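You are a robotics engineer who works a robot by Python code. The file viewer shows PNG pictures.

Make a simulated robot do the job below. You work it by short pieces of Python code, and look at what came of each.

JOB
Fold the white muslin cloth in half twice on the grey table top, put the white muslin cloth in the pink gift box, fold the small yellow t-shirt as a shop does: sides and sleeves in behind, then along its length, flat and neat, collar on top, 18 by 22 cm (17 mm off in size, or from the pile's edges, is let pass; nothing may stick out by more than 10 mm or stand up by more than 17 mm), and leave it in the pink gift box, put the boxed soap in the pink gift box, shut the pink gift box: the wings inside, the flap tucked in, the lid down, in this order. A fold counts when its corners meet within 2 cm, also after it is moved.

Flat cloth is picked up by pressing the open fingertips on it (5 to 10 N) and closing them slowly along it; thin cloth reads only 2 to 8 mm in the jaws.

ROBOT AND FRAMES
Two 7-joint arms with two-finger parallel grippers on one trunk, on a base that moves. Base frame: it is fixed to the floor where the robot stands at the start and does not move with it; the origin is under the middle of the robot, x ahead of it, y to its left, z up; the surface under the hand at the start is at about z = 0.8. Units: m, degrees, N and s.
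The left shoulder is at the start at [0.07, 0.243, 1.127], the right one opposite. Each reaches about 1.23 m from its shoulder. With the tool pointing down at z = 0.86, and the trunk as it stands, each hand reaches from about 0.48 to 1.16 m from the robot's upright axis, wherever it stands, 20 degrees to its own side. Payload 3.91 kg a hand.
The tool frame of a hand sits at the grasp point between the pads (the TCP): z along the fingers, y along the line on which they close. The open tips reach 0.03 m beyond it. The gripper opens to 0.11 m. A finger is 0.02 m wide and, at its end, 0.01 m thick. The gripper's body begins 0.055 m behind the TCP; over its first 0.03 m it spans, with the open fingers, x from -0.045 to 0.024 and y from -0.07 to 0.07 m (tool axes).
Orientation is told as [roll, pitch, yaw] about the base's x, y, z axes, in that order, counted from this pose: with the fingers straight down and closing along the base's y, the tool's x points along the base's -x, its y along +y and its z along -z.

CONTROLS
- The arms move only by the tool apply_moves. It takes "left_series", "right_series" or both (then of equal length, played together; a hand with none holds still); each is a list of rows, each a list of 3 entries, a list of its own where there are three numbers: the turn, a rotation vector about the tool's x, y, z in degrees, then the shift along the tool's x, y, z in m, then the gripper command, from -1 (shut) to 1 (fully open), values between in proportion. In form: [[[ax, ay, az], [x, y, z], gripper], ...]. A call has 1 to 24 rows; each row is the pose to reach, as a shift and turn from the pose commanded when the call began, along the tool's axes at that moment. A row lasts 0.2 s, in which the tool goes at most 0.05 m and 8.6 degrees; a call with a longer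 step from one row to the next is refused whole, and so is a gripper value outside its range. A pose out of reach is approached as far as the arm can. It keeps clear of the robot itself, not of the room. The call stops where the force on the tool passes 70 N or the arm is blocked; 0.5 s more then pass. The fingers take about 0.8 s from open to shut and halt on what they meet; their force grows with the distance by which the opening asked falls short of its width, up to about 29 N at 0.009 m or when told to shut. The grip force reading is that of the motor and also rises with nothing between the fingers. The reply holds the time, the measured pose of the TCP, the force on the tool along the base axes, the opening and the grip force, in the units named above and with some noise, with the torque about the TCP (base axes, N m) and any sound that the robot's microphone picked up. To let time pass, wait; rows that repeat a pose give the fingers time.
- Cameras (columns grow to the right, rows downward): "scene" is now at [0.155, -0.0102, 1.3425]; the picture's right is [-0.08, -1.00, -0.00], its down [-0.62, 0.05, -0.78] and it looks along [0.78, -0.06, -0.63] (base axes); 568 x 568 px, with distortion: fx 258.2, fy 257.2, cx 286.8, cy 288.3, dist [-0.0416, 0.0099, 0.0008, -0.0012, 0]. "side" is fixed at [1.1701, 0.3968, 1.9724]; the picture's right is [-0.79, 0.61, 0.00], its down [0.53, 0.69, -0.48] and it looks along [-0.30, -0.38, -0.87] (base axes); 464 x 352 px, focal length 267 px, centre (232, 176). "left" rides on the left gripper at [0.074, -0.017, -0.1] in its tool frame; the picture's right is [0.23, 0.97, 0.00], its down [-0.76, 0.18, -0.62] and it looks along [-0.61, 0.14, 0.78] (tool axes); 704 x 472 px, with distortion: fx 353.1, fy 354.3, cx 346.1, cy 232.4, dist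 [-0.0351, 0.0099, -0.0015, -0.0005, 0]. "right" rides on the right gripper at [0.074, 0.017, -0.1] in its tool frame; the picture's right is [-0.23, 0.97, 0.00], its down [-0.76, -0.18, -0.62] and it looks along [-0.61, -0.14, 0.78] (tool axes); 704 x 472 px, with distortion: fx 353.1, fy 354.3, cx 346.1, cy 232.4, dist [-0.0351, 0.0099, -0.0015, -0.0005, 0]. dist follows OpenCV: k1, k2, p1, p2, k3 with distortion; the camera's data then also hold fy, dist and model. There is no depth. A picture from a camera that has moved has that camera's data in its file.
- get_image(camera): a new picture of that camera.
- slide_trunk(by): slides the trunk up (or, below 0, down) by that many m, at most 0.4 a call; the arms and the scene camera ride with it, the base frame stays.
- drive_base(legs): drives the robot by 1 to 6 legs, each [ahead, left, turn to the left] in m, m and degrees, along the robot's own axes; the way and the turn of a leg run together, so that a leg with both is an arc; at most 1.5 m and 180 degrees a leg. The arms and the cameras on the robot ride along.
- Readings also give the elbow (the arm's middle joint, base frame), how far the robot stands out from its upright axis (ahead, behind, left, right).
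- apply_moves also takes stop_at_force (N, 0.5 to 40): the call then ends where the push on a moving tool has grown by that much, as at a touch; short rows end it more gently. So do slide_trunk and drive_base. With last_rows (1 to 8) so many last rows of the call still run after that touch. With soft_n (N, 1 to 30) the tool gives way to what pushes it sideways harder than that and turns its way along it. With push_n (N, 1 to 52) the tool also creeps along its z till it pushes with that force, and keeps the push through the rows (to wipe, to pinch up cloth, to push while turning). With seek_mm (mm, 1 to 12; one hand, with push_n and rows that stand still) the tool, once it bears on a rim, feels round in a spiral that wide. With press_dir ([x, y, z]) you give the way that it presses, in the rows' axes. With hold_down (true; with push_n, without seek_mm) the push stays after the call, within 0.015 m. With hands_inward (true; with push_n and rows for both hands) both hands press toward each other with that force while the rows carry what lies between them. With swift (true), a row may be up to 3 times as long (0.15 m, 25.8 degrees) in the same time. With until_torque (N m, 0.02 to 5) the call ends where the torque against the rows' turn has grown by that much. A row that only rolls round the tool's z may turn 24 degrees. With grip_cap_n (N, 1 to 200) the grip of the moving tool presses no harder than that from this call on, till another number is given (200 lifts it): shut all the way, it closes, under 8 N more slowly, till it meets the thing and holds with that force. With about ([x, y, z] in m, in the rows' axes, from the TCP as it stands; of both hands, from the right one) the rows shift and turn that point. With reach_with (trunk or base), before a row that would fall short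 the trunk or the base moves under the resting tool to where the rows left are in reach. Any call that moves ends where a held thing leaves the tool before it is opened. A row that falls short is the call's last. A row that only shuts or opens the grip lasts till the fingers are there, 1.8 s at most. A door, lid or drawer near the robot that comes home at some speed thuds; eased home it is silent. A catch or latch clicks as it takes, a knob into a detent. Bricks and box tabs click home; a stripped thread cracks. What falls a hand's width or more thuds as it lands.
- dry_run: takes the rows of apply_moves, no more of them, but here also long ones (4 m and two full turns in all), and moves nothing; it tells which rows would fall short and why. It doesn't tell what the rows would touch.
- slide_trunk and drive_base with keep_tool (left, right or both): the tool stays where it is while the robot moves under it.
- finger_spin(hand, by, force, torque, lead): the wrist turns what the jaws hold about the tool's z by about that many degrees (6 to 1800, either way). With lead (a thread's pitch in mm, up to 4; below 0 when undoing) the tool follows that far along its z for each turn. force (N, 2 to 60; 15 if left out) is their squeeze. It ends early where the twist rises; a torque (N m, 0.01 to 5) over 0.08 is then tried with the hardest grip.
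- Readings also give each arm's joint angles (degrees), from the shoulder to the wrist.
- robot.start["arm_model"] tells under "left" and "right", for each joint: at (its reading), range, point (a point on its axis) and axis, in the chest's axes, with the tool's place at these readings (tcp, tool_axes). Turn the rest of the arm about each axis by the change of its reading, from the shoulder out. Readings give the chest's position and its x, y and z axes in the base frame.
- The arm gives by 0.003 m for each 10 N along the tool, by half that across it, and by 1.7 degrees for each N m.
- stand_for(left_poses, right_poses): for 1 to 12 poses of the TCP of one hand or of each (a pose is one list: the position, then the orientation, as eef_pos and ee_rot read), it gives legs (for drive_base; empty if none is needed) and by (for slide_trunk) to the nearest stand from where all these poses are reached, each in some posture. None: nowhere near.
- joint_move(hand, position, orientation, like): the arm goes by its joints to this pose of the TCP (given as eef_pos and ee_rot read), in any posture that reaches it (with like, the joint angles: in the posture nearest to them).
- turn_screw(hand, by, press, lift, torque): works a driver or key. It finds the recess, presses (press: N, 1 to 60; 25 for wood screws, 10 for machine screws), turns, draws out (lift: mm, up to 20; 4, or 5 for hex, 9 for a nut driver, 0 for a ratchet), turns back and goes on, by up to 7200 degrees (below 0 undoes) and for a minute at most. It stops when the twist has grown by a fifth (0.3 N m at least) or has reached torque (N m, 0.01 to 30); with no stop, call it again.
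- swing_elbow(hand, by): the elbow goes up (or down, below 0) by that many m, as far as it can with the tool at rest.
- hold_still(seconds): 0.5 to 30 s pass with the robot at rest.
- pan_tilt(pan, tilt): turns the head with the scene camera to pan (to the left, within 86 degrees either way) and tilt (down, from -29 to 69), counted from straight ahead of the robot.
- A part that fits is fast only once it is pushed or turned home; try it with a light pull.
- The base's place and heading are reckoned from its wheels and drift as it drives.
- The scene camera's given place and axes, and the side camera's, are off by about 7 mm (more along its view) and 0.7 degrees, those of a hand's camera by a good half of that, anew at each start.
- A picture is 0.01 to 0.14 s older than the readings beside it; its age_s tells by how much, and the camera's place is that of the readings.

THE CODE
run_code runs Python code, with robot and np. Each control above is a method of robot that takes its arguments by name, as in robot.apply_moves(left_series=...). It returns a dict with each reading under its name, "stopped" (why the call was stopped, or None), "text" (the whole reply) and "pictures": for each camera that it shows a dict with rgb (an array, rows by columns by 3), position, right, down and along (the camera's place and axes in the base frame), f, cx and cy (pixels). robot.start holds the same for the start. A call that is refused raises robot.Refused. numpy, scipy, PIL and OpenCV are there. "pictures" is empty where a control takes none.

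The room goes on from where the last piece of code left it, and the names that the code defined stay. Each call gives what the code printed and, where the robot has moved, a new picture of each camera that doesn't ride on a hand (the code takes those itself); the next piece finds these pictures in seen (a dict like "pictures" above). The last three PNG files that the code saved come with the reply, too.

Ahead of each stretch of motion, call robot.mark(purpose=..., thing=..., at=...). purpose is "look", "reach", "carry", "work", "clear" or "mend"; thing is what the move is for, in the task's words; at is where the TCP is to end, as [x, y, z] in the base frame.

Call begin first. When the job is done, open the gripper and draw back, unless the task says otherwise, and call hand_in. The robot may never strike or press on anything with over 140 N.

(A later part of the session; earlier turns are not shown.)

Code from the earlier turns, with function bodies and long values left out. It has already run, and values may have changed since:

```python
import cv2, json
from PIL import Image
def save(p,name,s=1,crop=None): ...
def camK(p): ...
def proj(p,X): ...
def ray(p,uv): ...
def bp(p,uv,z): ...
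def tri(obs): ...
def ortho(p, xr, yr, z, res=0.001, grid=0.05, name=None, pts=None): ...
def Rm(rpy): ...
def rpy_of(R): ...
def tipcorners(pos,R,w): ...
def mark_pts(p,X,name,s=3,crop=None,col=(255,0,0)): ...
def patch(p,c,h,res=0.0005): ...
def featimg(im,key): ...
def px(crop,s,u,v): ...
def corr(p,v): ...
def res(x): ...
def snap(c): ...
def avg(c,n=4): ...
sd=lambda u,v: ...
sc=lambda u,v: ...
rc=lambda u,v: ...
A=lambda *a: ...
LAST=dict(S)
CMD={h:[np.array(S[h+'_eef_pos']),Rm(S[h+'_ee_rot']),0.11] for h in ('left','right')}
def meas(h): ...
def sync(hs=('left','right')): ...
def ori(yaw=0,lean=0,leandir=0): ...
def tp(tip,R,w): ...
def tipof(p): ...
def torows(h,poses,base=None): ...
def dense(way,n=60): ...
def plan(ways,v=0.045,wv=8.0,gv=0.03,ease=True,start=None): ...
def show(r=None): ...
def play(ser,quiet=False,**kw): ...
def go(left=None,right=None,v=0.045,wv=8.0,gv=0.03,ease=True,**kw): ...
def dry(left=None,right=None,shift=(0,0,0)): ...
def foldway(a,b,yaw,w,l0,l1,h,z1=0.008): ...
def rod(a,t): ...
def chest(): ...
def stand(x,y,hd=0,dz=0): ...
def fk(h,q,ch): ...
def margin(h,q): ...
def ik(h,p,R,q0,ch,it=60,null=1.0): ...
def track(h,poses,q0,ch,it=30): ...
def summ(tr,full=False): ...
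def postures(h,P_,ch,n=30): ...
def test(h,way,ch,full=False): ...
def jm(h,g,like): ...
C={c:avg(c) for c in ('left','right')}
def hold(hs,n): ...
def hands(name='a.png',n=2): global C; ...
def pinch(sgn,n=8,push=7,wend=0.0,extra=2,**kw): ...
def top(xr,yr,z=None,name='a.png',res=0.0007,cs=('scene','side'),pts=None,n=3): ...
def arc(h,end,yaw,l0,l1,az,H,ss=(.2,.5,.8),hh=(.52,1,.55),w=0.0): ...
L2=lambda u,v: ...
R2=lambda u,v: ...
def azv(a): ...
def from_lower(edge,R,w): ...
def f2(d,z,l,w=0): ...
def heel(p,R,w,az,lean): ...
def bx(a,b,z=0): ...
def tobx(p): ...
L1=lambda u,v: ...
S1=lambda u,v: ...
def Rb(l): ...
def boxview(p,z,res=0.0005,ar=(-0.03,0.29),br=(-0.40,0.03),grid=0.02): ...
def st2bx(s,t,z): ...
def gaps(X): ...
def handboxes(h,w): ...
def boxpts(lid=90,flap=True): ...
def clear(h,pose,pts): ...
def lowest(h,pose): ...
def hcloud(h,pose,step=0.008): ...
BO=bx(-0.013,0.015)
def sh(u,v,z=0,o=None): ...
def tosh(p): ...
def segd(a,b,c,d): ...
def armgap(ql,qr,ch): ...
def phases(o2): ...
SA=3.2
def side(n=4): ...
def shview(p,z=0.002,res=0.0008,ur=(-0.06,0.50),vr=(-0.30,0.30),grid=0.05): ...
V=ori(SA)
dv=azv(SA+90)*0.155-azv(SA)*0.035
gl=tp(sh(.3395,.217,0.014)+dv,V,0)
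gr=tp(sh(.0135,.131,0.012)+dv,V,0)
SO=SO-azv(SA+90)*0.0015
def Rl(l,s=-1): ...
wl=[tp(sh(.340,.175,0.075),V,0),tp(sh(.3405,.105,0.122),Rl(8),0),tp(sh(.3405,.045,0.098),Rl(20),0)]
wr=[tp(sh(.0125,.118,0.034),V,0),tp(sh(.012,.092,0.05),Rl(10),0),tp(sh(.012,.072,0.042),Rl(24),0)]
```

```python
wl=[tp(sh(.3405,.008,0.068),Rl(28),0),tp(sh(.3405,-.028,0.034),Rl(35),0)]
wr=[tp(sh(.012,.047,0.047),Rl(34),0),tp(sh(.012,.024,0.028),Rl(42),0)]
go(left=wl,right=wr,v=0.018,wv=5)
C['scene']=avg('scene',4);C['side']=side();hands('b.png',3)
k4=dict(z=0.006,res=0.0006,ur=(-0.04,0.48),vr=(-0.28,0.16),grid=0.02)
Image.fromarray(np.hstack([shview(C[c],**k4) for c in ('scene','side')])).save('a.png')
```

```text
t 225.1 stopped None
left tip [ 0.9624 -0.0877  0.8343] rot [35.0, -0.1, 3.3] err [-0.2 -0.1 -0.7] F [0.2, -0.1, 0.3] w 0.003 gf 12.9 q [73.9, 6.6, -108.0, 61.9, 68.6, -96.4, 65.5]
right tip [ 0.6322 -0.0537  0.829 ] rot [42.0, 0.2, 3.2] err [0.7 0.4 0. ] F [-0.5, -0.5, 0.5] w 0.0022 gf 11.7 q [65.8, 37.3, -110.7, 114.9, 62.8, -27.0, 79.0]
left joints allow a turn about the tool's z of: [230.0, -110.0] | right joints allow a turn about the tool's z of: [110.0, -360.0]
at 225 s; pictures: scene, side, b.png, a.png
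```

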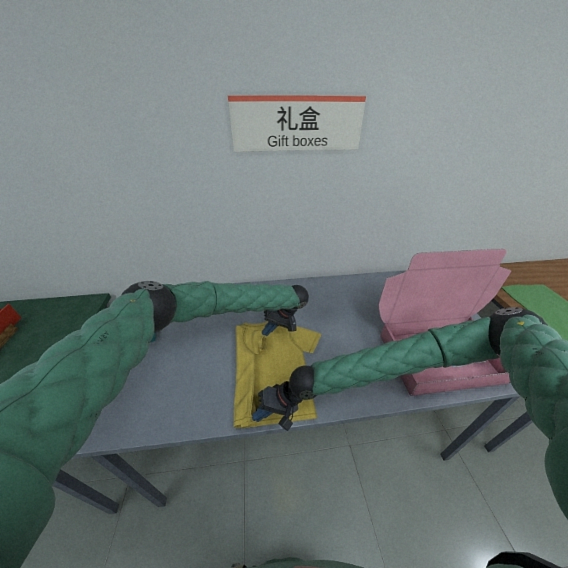

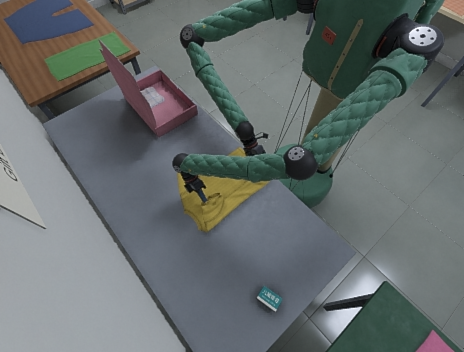

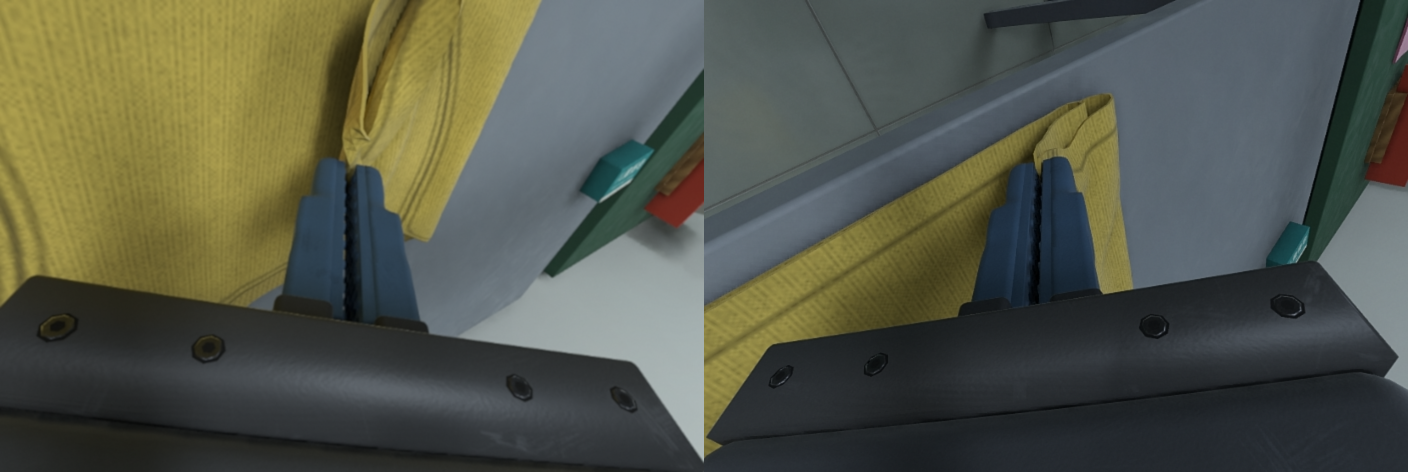

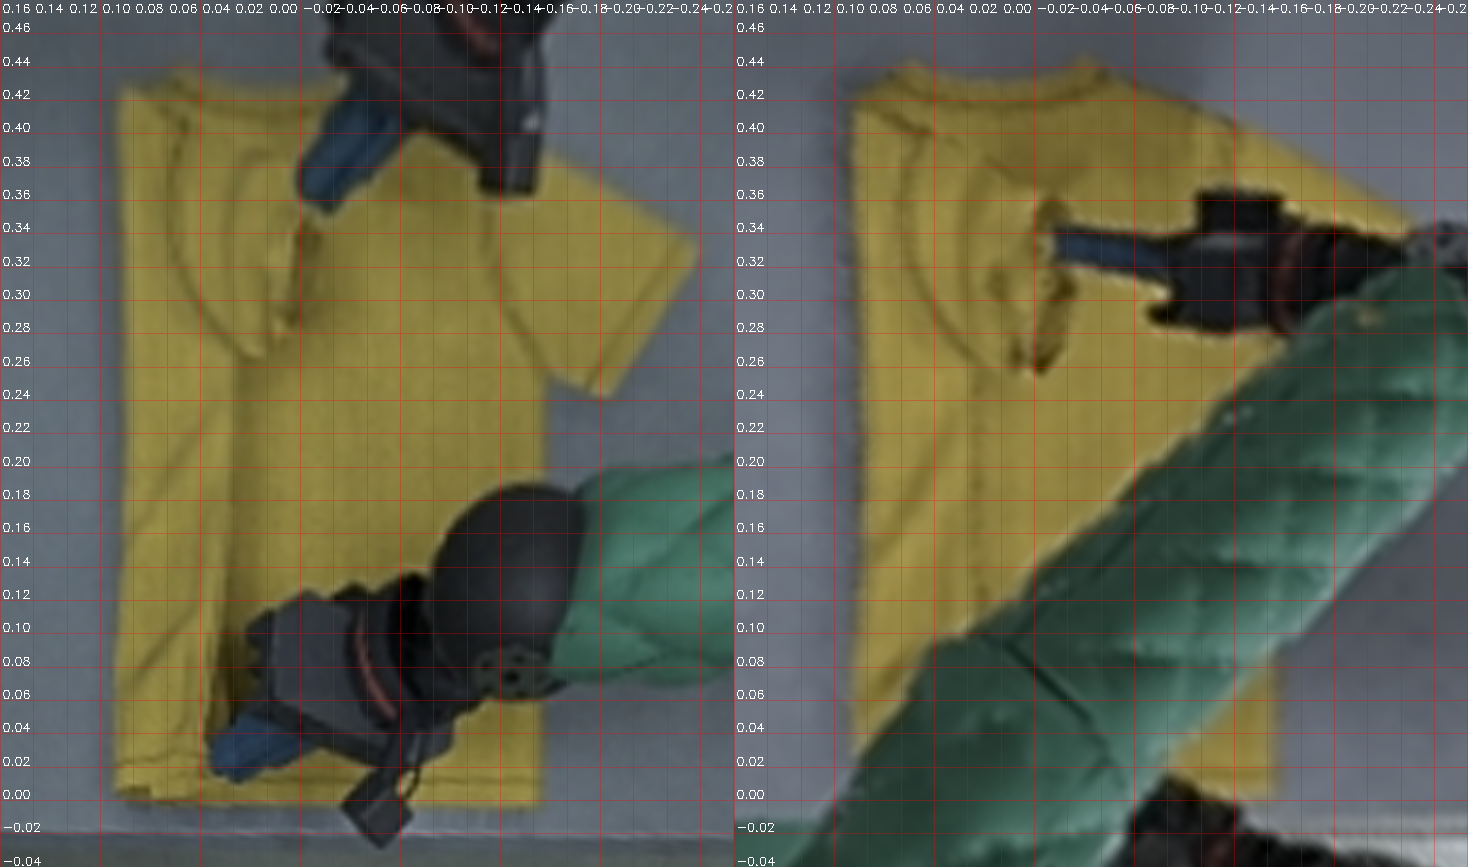

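```python
RL,RR=Rl(37),Rl(44)
el=sh(.3405,-.034,0.011);er=sh(.012,.020,0.011)
go(left=[tp(el,RL,0)],right=[tp(er,RR,0)],v=0.012,quiet=True)
robot.mark(purpose='clear',thing='small yellow t-shirt',at=[float(v) for v in sh(.34,-.11,0.07)])
w=0.018
go(left=[tp(from_lower(el,RL,w),RL,w)],right=[tp(from_lower(er,RR,w),RR,w)],gv=0.007,ease=False,quiet=True)
La=avg('left',2);Ra=avg('right',2)
dn=-azv(SA+90)
go(left=[tp(from_lower(el+dn*0.045-A(0,0,0.002),RL,w),RL,w),tp(from_lower(el+dn*0.07+A(0,0,0.045),RL,w),Rl(25),w)],
   right=[tp(from_lower(er+dn*0.04-A(0,0,0.002),RR,w),RR,w),tp(from_lower(er+dn*0.07+A(0,0,0.045),RR,w),Rl(30),w)],v=0.016)
C['scene']=avg('scene',4);C['side']=side();hands('b.png',3)
Image.fromarray(np.hstack([shview(C[c],**k4) for c in ('scene','side')])).save('a.png')
Image.fromarray(np.hstack([La['rgb'],Ra['rgb']])).save('c.png')
```

```text
t 230.7 stopped None
left tip [ 0.9666 -0.1554  0.8616] rot [25.0, 0.1, 3.0] err [ 0.2  0.9 -0.8] F [0.6, 0.1, 0.4] w 0.0178 gf 0.0 q [74.5, 5.2, -103.4, 62.4, 71.4, -92.4, 65.5]
right tip [ 0.6349 -0.1208  0.864 ] rot [30.1, 0.1, 3.2] err [-0.4  0.7  0.8] F [-0.3, -0.3, 0.3] w 0.0182 gf 0.0 q [73.1, 41.3, -113.3, 120.9, 63.0, -38.9, 82.4]
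left joints allow a turn about the tool's z of: [230.0, -110.0] | right joints allow a turn about the tool's z of: [100.0, -300.0]
at 231 s; pictures: scene, side, b.png, a.png, c.png
```

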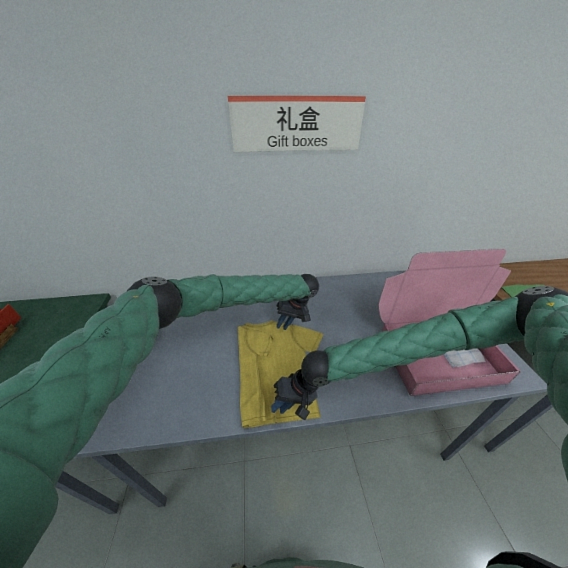

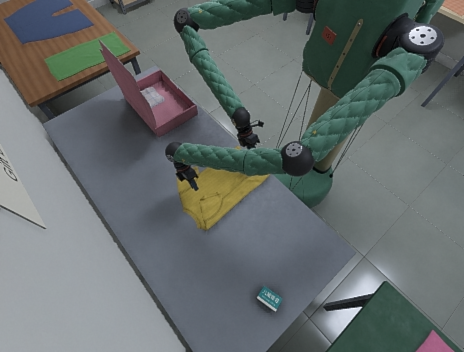

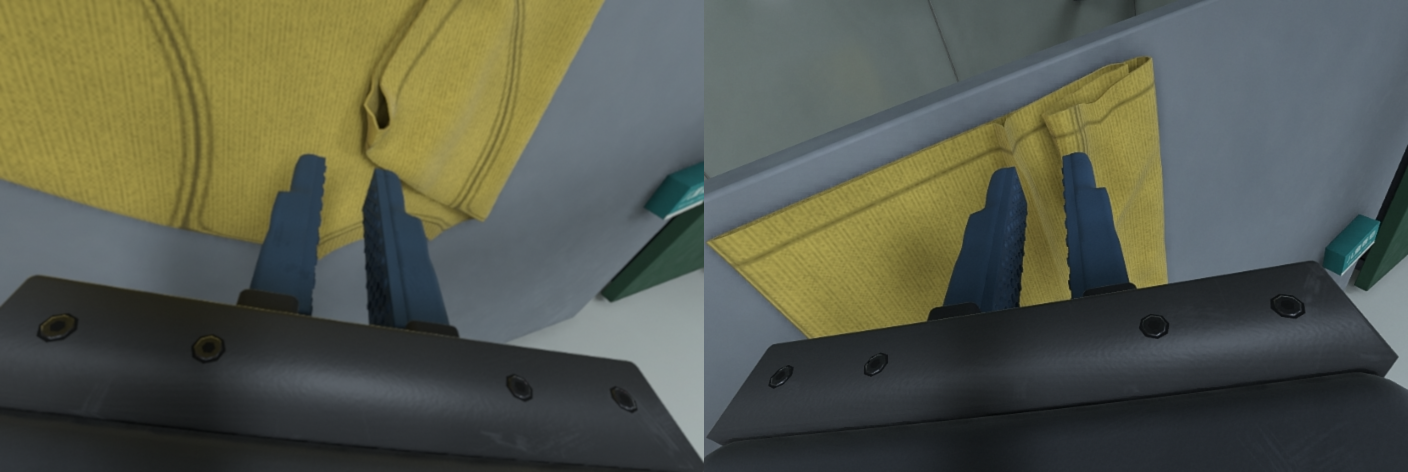

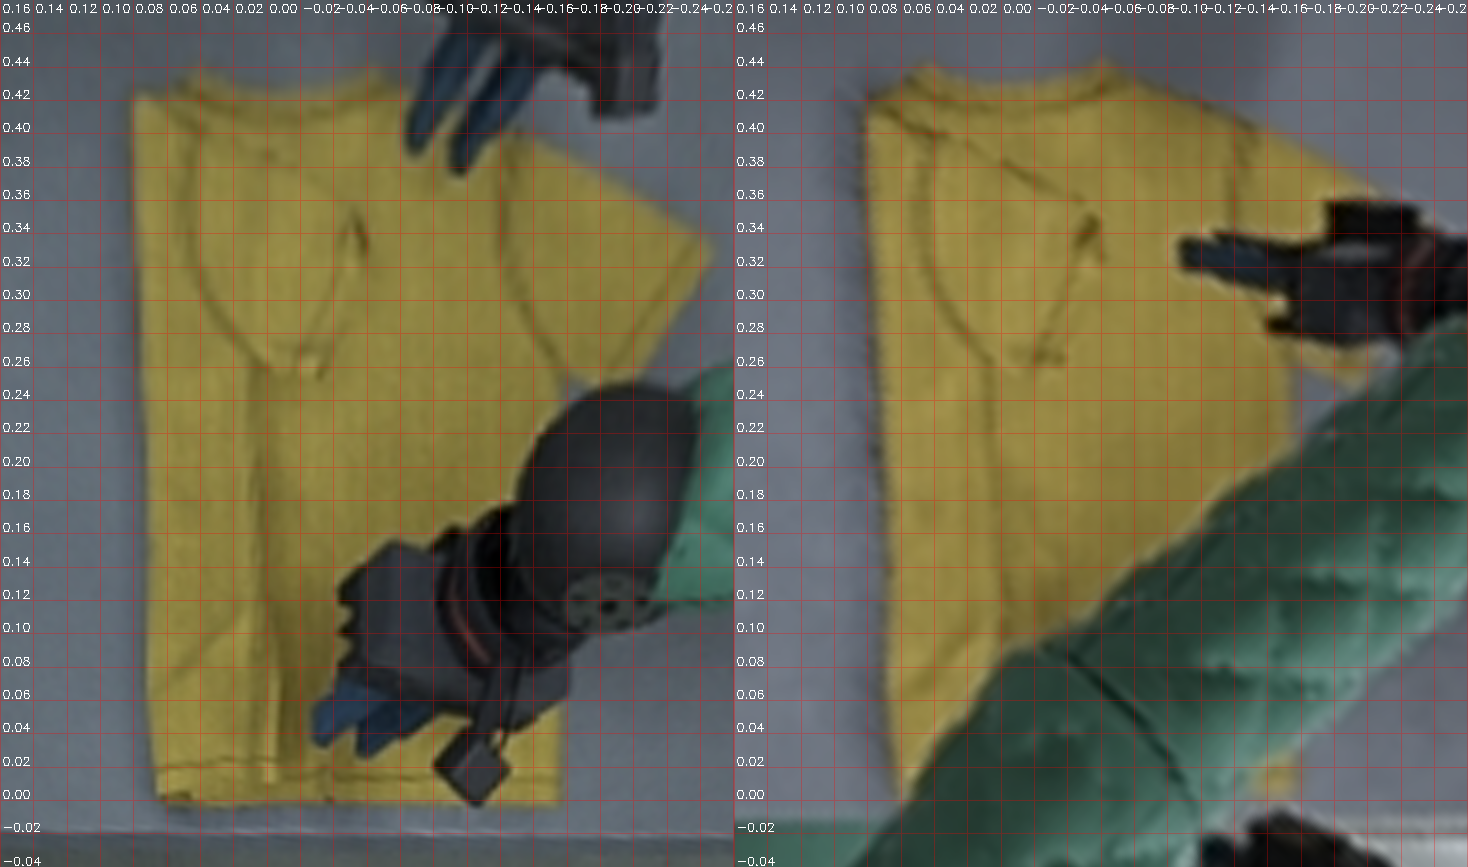

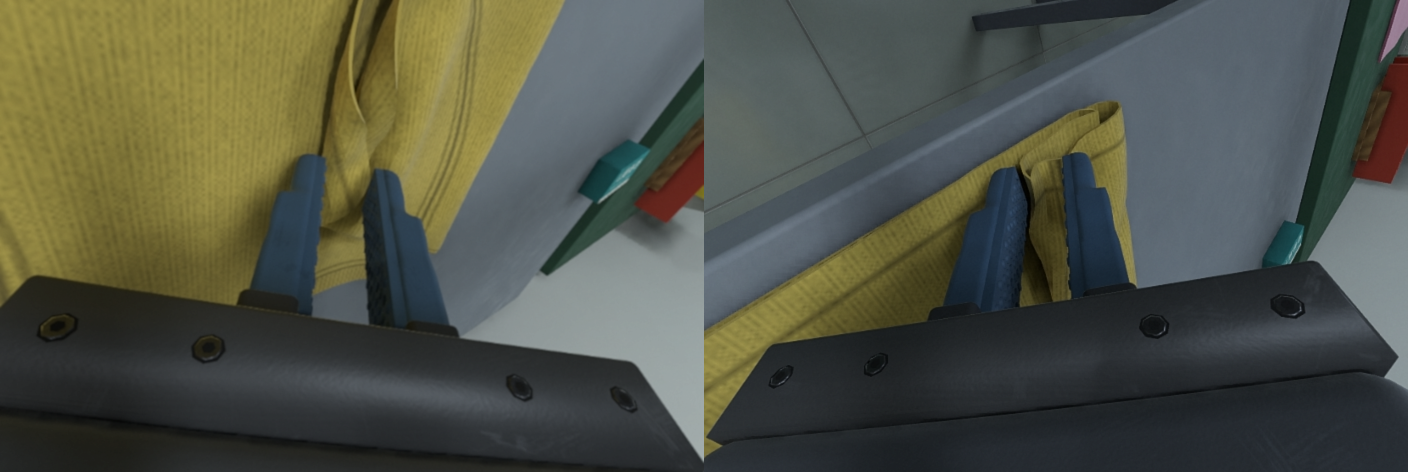

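```python
C['right']=avg('right',8)
mark_pts(C['right'],None,'a.png',6,(230,35,480,230))
Image.fromarray(np.hstack([shview(C['right'],z=0.004,res=0.0003,ur=(-0.04,0.14),vr=(-0.2,0.11),grid=0.01)])).save('b.png')
Image.fromarray(np.hstack([shview(C['left'],z=0.004,res=0.0003,ur=(0.24,0.46),vr=(-0.2,0.11),grid=0.01)])).save('c.png')
```

```text
at 231 s; pictures: a.png, b.png, c.png
```

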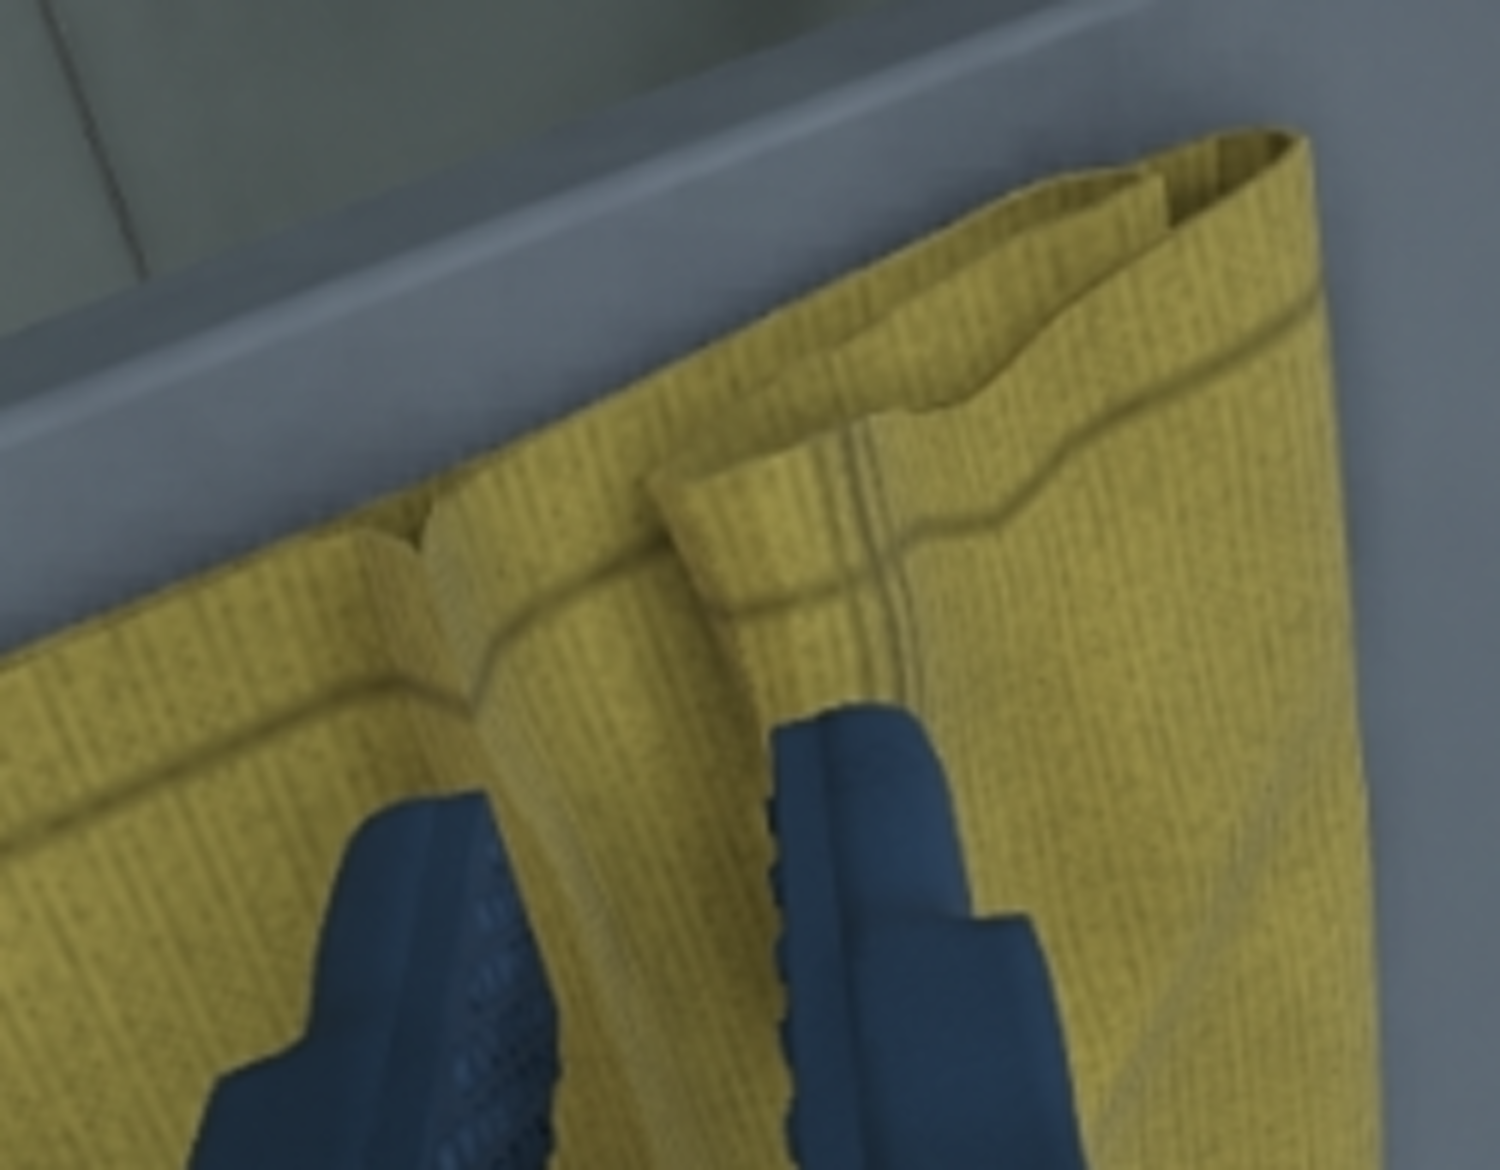

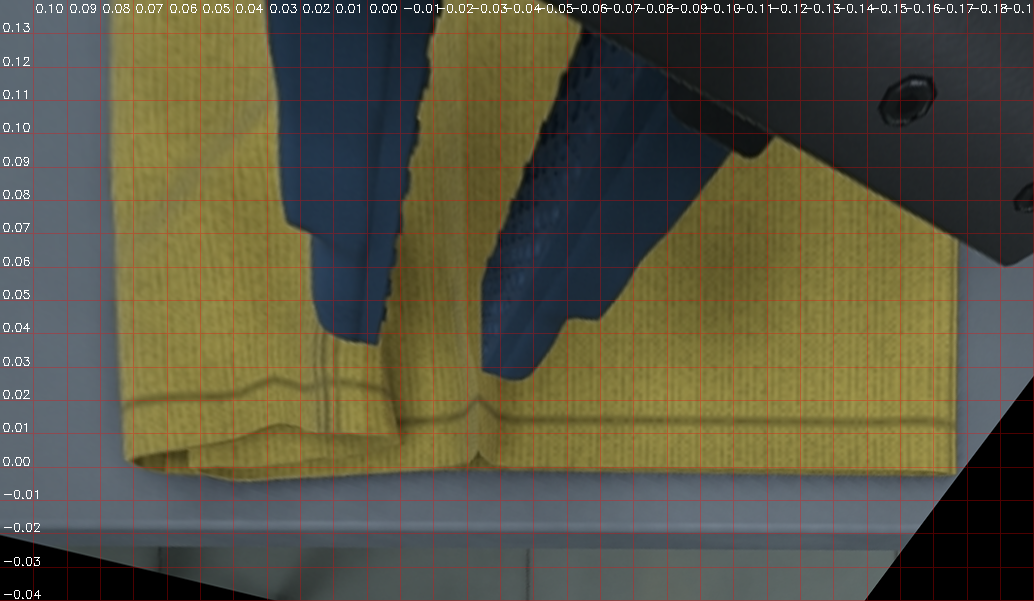

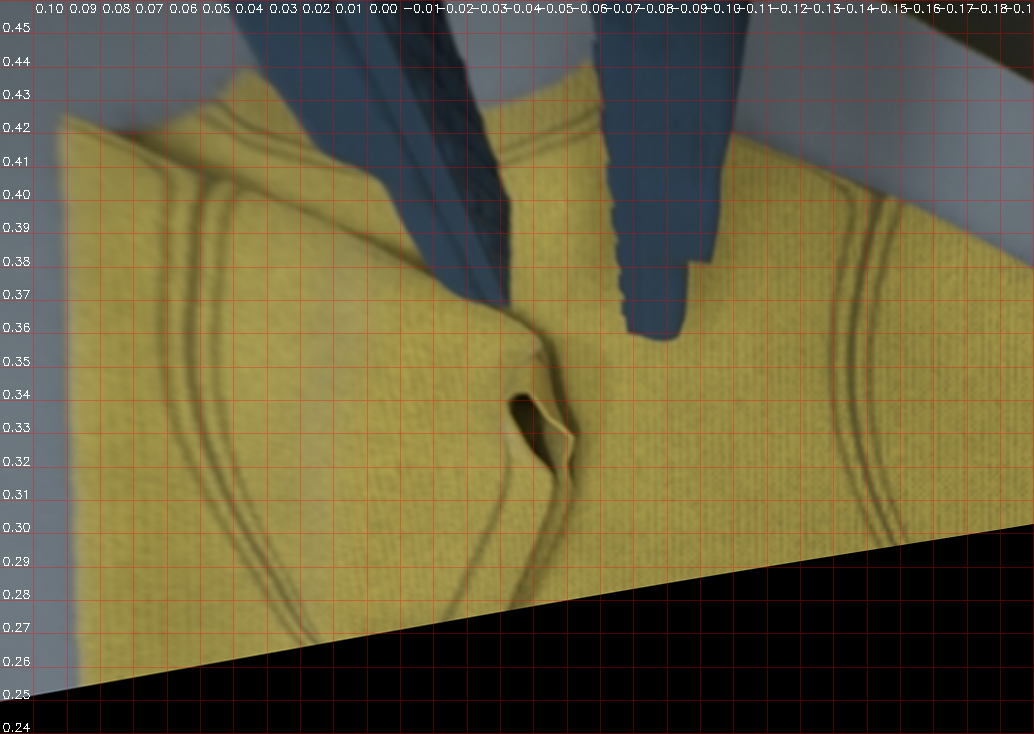

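```python
SO=SO-azv(SA+90)*0.011
BO=BO+A(0.002,-0.007,0);pts=boxpts()
def armclear(h,q,ch,pts):
    f=fk(h,q,ch);t=np.linspace(0,1,30)[:,None]
    P_=np.vstack([f[2][1]+(f[2][3]-f[2][1])*t,f[2][3]+(f[2][5]-f[2][3])*t])
    return np.linalg.norm(P_[:,None]-pts[None,::5],axis=2).min()-0.055
from scipy.spatial import cKDTree
def handgap(a,b): return cKDTree(hcloud('left',a)).query(hcloud('right',b))[0].min()
def check(ser,pts=None,step=1):
    ch=chest();T={}
    n=len(next(iter(ser.values())));S_={h:(ser[h] if h in ser else [tuple(CMD[h])]*n)[::step] for h in ('left','right')}
    for h in S_:
        T[h]=track(h,S_[h],LAST[h+'_joint angles'],ch)
        if h in ser:
            print(h,summ(T[h]),'qend',T[h][-1][0].round(0),'low',min((lowest(h,p) for p in S_[h]),key=lambda x:x[1]),end=' ')
            if pts is not None: print('box',min((clear(h,p,pts) for p in S_[h]),key=lambda x:x[1]),'arm',round(min(armclear(h,t[0],ch,pts) for t in T[h]),3),end='')
            print()
    print('rows',n,'armgap',round(min(armgap(a[0],b[0],ch) for a,b in zip(T['left'],T['right'])),3),'handgap',round(min(handgap(a,b) for a,b in zip(S_['left'],S_['right'])),3))
    return T
W0=0.024;Rt=Rl(3,-1)
gl=tp(sh(.013,-.156,0.04),Rt,W0);gr=tp(sh(.331,-.249,0.04),Rt,W0)
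ser=plan({'left':[tp(sh(.22,-.01,0.075),Rl(10),W0),tp(sh(.07,-.05,0.07),Rl(4),W0),gl],'right':[tp(sh(.06,-.19,0.08),Rl(18),W0),tp(sh(.21,-.27,0.075),Rl(8),W0),gr]},v=0.042)
T=check(ser,pts)
```

```text
left maxerr 0.000 minmargin 23 qend [  63.   15. -100.  105.   60.  -85.   98.] low ('body', 0.1148) box ('wrist', 0.2147) arm 0.235
right maxerr 0.000 minmargin 23 qend [ 62.  35. -82.  78.  71. -75.  39.] low ('body', 0.107) box ('body', 0.0904) arm 0.069
rows 13 armgap 0.221 handgap 0.077
at 231 s; pictures: none, as the robot has not moved
```

```python
robot.mark(purpose='reach',thing='small yellow t-shirt',at=[float(v) for v in gr[0]])
play(ser)
hands('a.png',4);C['scene']=avg('scene',4);C['side']=side()
Image.fromarray(np.hstack([shview(C['left'],res=0.0003,ur=(-0.05,0.13),vr=(-0.22,0.0),grid=0.01),shview(C['right'],res=0.0003,ur=(0.27,0.45),vr=(-0.31,-0.10),grid=0.01)])).save('b.png')
Image.fromarray(np.hstack([shview(C[c],**k4) for c in ('scene','side')])).save('c.png')
```

```text
t 234.5 stopped None
left tip [ 0.6436 -0.2445  0.8405] rot [3.3, 0.3, 3.1] err [ 0.4  0.1 -0.6] F [0.7, -0.3, -0.2] w 0.0238 gf 0.0 q [65.0, 14.9, -101.8, 106.3, 61.5, -83.6, 99.8]
right tip [ 0.9667 -0.3198  0.8403] rot [3.2, 0.1, 3.2] err [ 0.7 -0.1 -0.7] F [-0.5, -0.2, -0.2] w 0.0242 gf 0.0 q [82.9, 33.3, -116.0, 79.8, 91.2, -57.1, 43.4]
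left joints allow a turn about the tool's z of: [280.0, -110.0] | right joints allow a turn about the tool's z of: [130.0, -210.0]
at 235 s; pictures: scene, side, a.png, b.png, c.png
```

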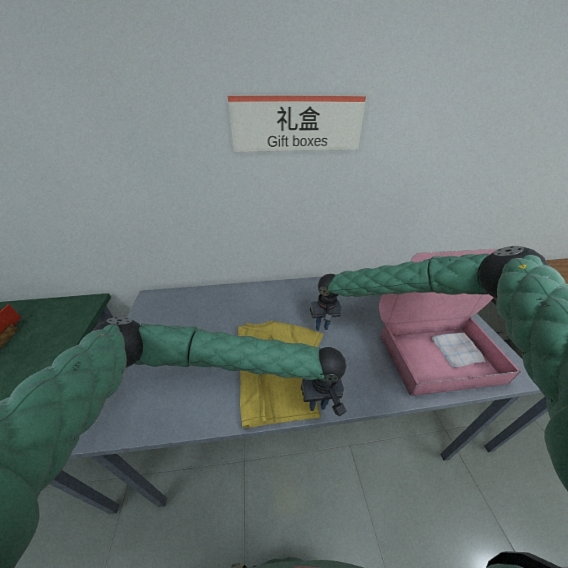

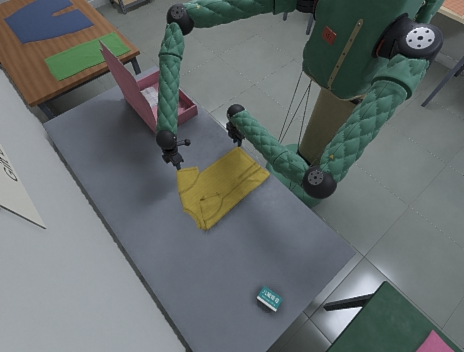

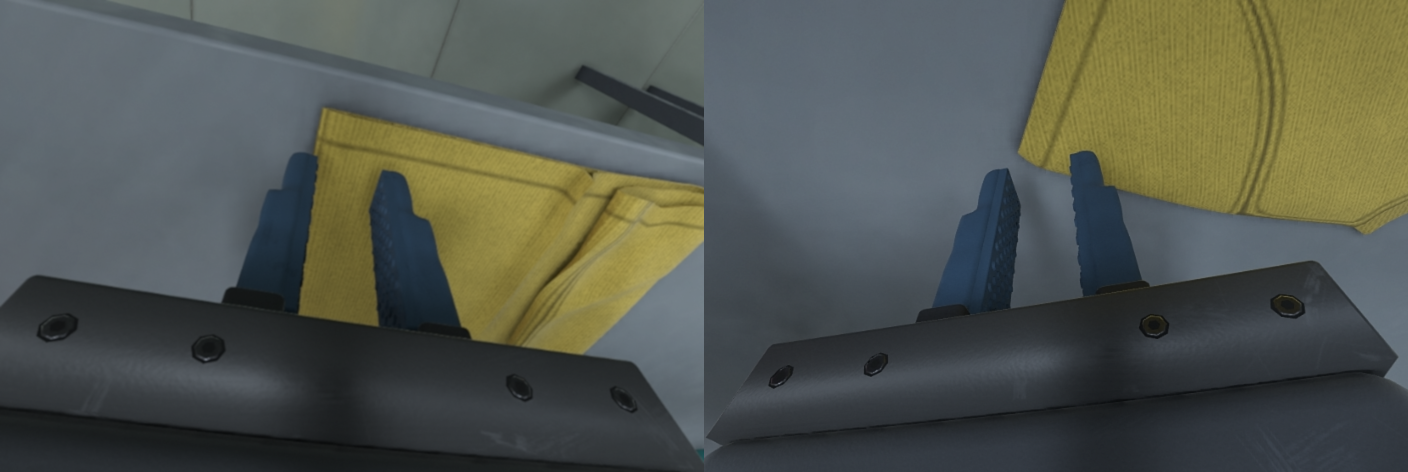

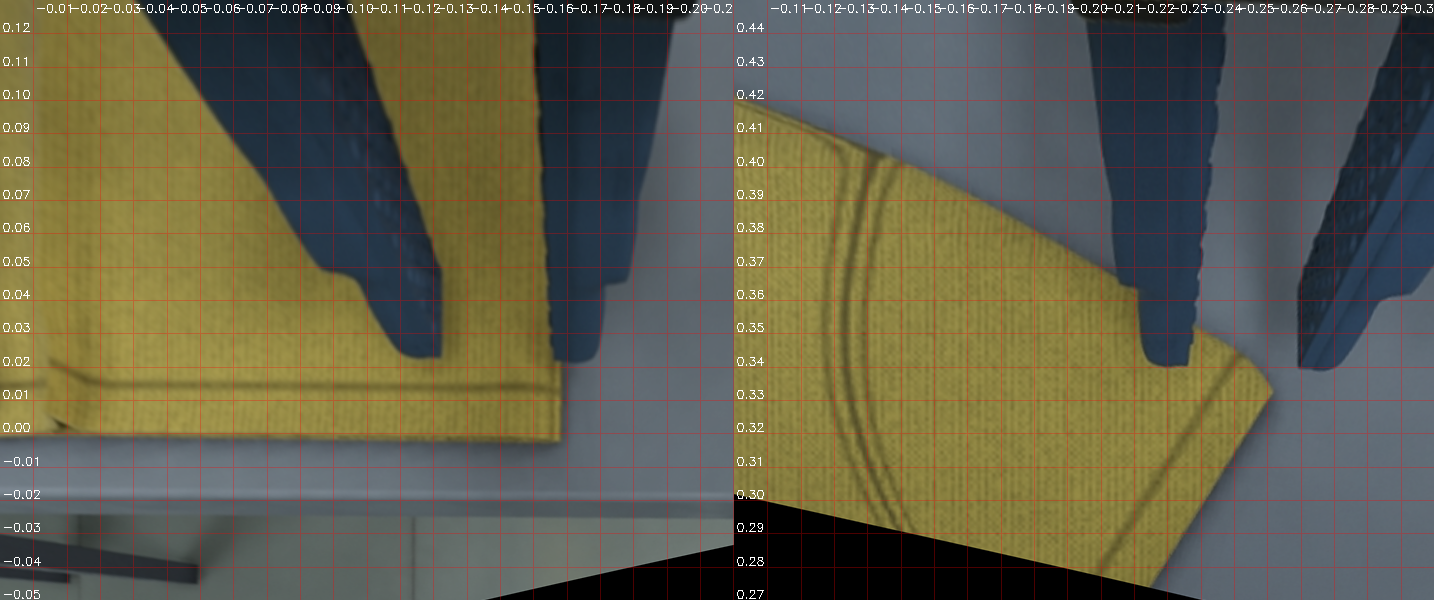

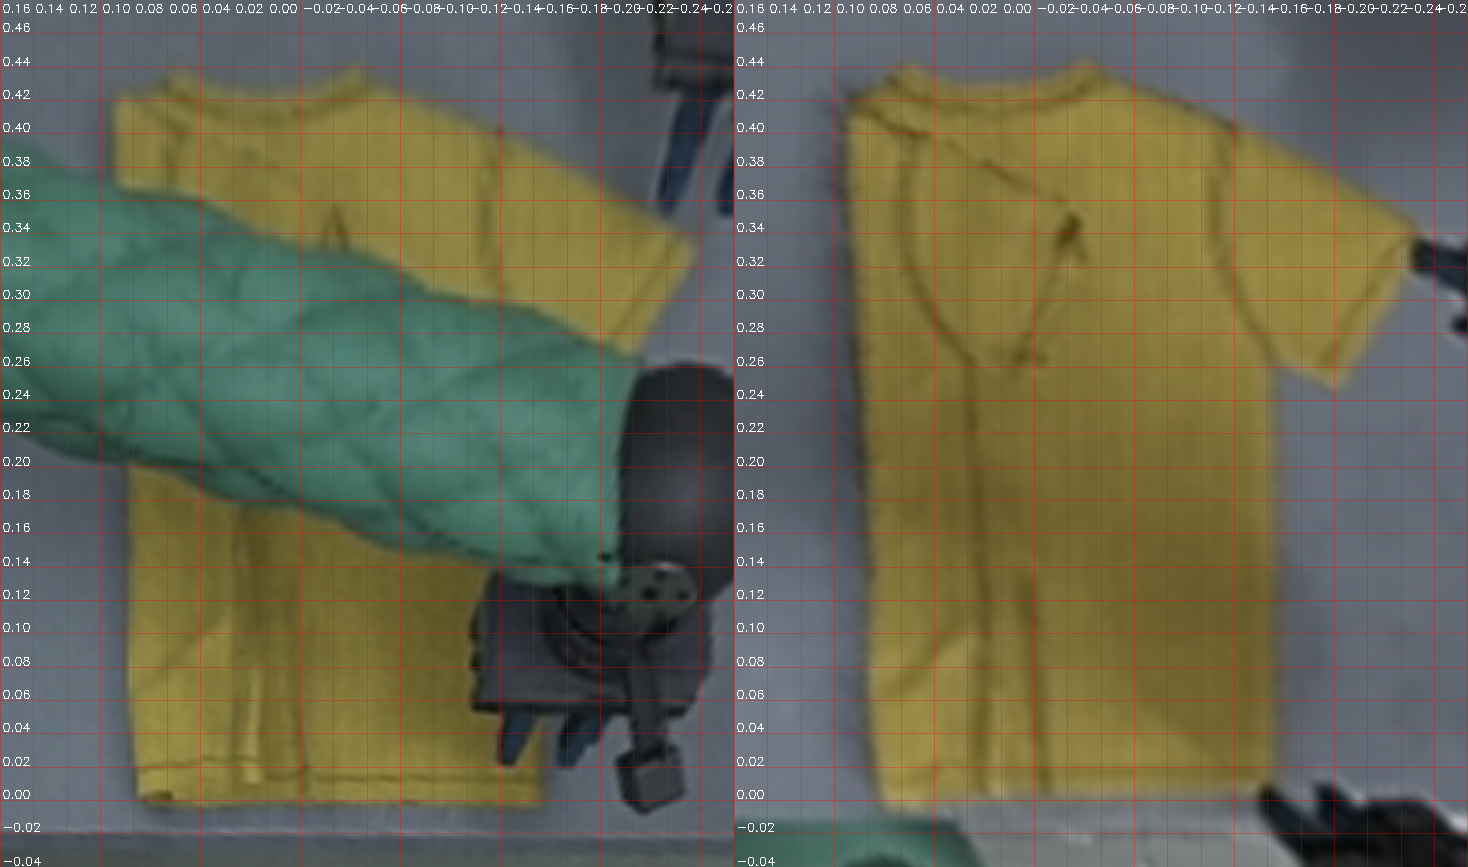

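```python
Rt=Rl(2.0,-1)
go(left=[tp(sh(.012,-.1585,0.0035),Rt,W0)],right=[tp(sh(.330,-.2525,0.0035),Rt,W0)],v=0.016,quiet=True)
r=play(hold(['left','right'],4),push_n=6);sync()
ser={}
for h in ('left','right'):
    p,R,w=CMD[h];inner=tipof(CMD[h])+R[:,1]*w/2;o=[]
    for wi,l in ((0.020,2.4),(0.016,3),(0.012,3.8),(0.008,5),(0.004,5.8),(0,6),(0,6),(0,6)):
        Ri=Rl(l,-1);o.append(tp(inner-Ri[:,1]*max(wi,0.002)/2,Ri,wi))
    ser[h]=o
r=play(ser,push_n=6);sync()
La=avg('left',2);Ra=avg('right',2)
go(left=[tp(tipof(CMD['left'])+A(0,0.002,0.02),Rl(3,-1),0)],right=[tp(tipof(CMD['right'])+A(0,0.002,0.025),Rl(3,-1),0)],v=0.015);sync()
hands('a.png',3)
Image.fromarray(np.hstack([mark_pts(q,None,None,3,(230,60,480,260)) for q in (La,Ra)])).save('b.png')
print(tosh(tipof(CMD['left'])),tosh(tipof(CMD['right'])))
```

```text
t 237.1 stopped None
left tip [ 0.6424 -0.2467  0.8018] rot [2.2, 0.2, 3.1] err [ 0.1  0.5 -2.7] F [0.5, -0.2, 6.6] w 0.0238 gf 0.1 q [63.0, 14.6, -103.5, 103.5, 59.1, -80.2, 98.9]
right tip [ 0.9659 -0.3223  0.8017] rot [2.4, -0.1, 3.3] err [ 0.7  0.8 -2.8] F [-0.7, -1.2, 6.6] w 0.024 gf 0.0 q [80.5, 31.7, -117.2, 76.6, 90.5, -54.9, 42.9]
left joints allow a turn about the tool's z of: [280.0, -130.0] | right joints allow a turn about the tool's z of: [130.0, -210.0]
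t 239.5 stopped None
left tip [ 0.6423 -0.2363  0.8026] rot [5.8, -0.2, 3.2] err [ 0.4 -0.5  0.4] F [-0.1, 0.2, 5.4] w 0.0018 gf 12.2 q [63.6, 14.1, -104.1, 103.3, 59.8, -83.3, 99.4]
right tip [ 0.9652 -0.3119  0.8021] rot [5.7, 0.1, 3.0] err [-0.  -0.4  0. ] F [0.1, -1.0, 5.7] w 0.0026 gf 12.3 q [79.4, 32.2, -115.2, 76.6, 92.3, -54.0, 41.1]
left joints allow a turn about the tool's z of: [280.0, -120.0] | right joints allow a turn about the tool's z of: [130.0, -210.0]
t 240.4 stopped None
left tip [ 0.6411 -0.2337  0.8212] rot [3.4, 0.3, 3.2] err [-1.   0.3 -1.4] F [0.5, -0.3, -0.4] w 0.0018 gf 11.8 q [63.9, 15.7, -102.7, 105.8, 60.2, -82.6, 99.4]
right tip [ 0.9644 -0.3093  0.8251] rot [2.9, 0.1, 3.3] err [-0.8  0.7 -2. ] F [-0.1, 0.1, -0.1] w 0.0026 gf 12.5 q [81.6, 32.2, -115.9, 78.8, 90.3, -56.6, 44.1]
left joints allow a turn about the tool's z of: [280.0, -120.0] | right joints allow a turn about the tool's z of: [130.0, -210.0]
[ 0.0114722  -0.14492276  0.02015322] [ 0.32996691 -0.23840277  0.02413846]
at 241 s; pictures: scene, side, a.png, b.png
```

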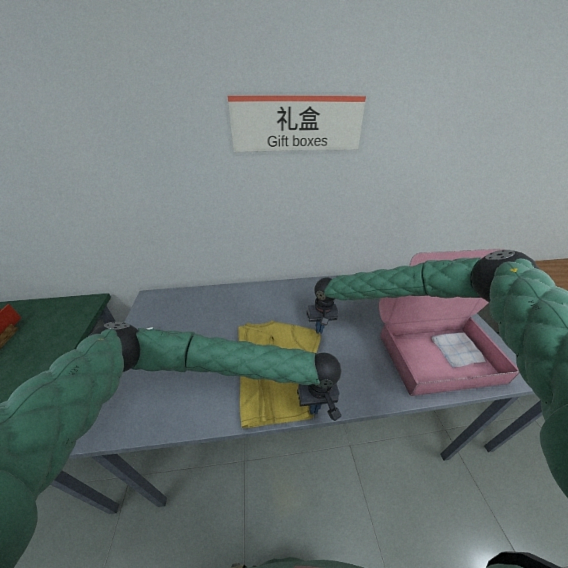

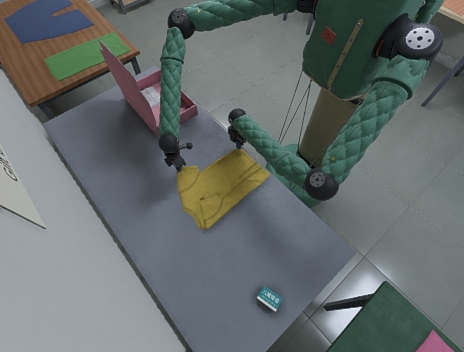

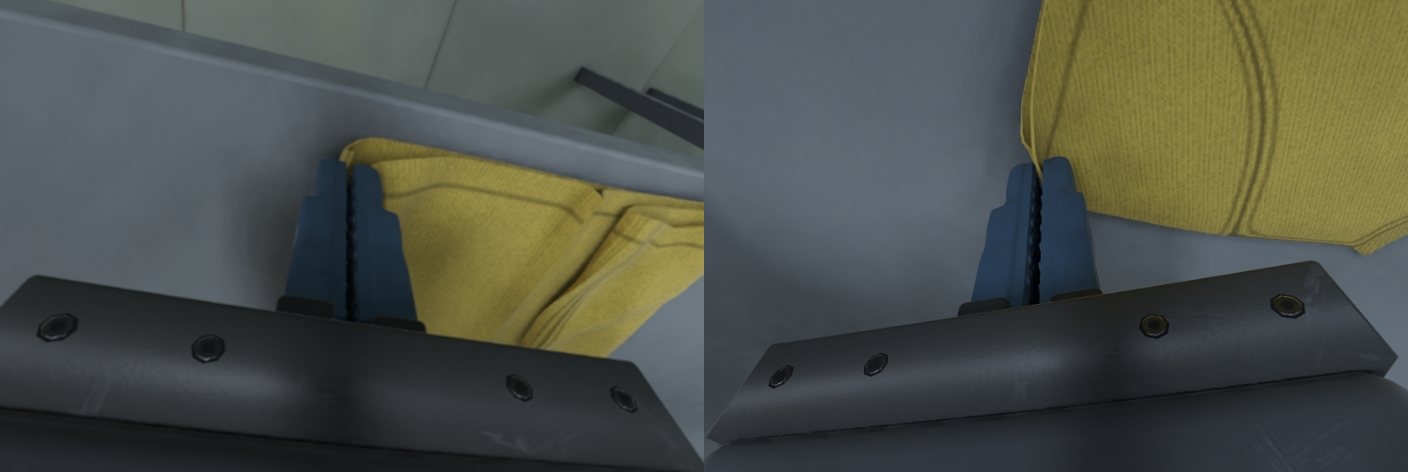

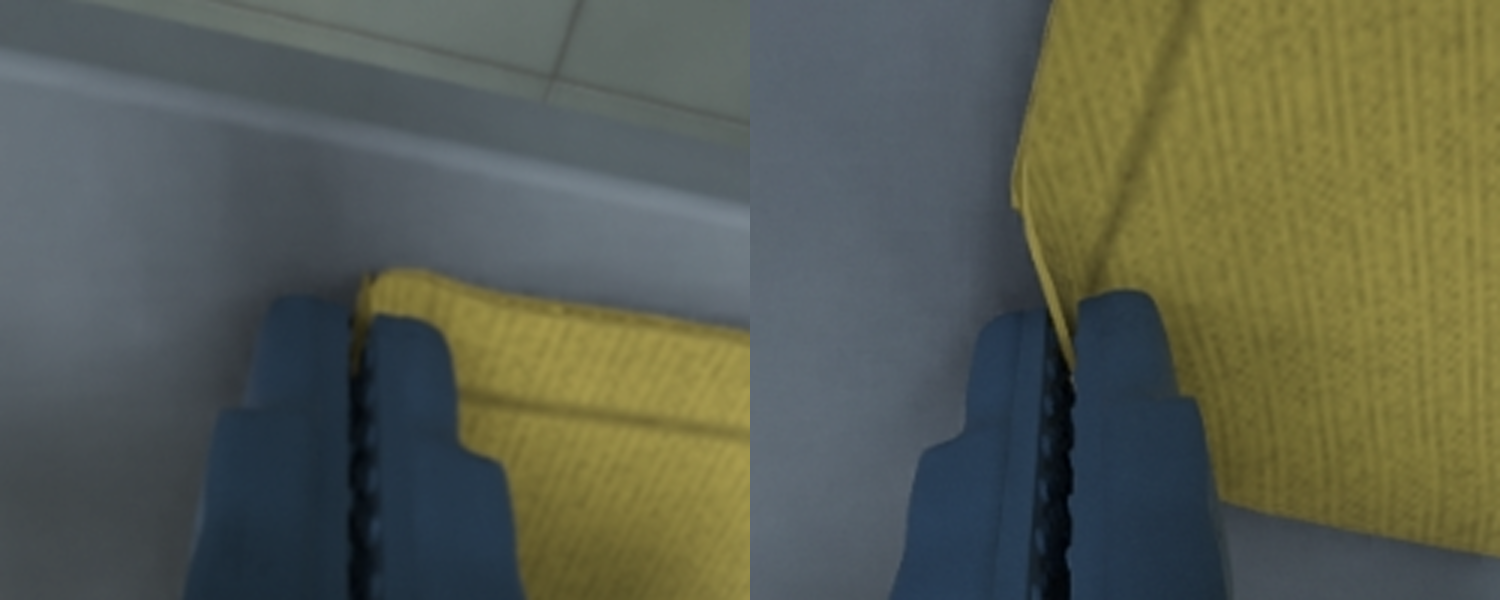

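```python
wr=[tp(sh(.331,-.195,0.088),Rl(0),0),tp(sh(.3325,-.115,0.143),Rl(6,1),0),tp(sh(.3335,-.045,0.12),Rl(17,1),0),tp(sh(.334,.003,0.082),Rl(26,1),0),tp(sh(.334,.046,0.04),Rl(33,1),0)]
wl=[tp(sh(.0105,-.128,0.042),Rl(0),0),tp(sh(.009,-.095,0.058),Rl(8,1),0),tp(sh(.0085,-.068,0.055),Rl(20,1),0),tp(sh(.008,-.045,0.043),Rl(32,1),0),tp(sh(.008,-.026,0.027),Rl(42,1),0)]
ser=plan({'left':wl,'right':wr},v=0.022,wv=5)
T=check(ser,pts,2)
if max(t[1] for t in T['right'])<0.003:
    robot.mark(purpose='work',thing='small yellow t-shirt',at=[float(v) for v in sh(.334,.075,0.04)])
    play(ser)
    C['scene']=avg('scene',4);C['side']=side();hands('b.png',3)
    k4=dict(z=0.006,res=0.0005,ur=(-0.04,0.48),vr=(-0.16,0.16),grid=0.02)
    Image.fromarray(np.hstack([shview(C[c],**k4) for c in ('scene','side')])).save('a.png')
```

```text
left maxerr 0.000 minmargin 25 qend [ 34.  44. -74. 117.  61. -45.  65.] low ('body', 0.0433) box ('body', 0.2716) arm 0.321
right maxerr 0.000 minmargin 18 qend [  71.   -3. -104.   54.   65.  -97.   60.] low ('body', 0.0732) box ('body', 0.1368) arm 0.079
rows 19 armgap 0.262 handgap 0.172
t 245.7 stopped None
left tip [ 0.6313 -0.1146  0.8267] rot [-42.5, -0.2, 3.4] err [ 0.1  0.7 -1.5] F [0.7, 0.0, -0.2] w 0.0016 gf 11.4 q [52.6, 45.7, -96.5, 118.1, 57.4, -32.9, 78.1]
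right tip [ 0.953  -0.026   0.8391] rot [-33.0, 0.0, 3.0] err [ 0.5 -0.9 -1.9] F [-0.3, 0.1, -1.0] w 0.0026 gf 12.8 q [80.5, -5.6, -122.7, 56.7, 83.3, -87.2, 64.2]
left joints allow a turn about the tool's z of: [360.0, -150.0] | right joints allow a turn about the tool's z of: [110.0, -230.0]
at 247 s; pictures: scene, side, b.png, a.png
```

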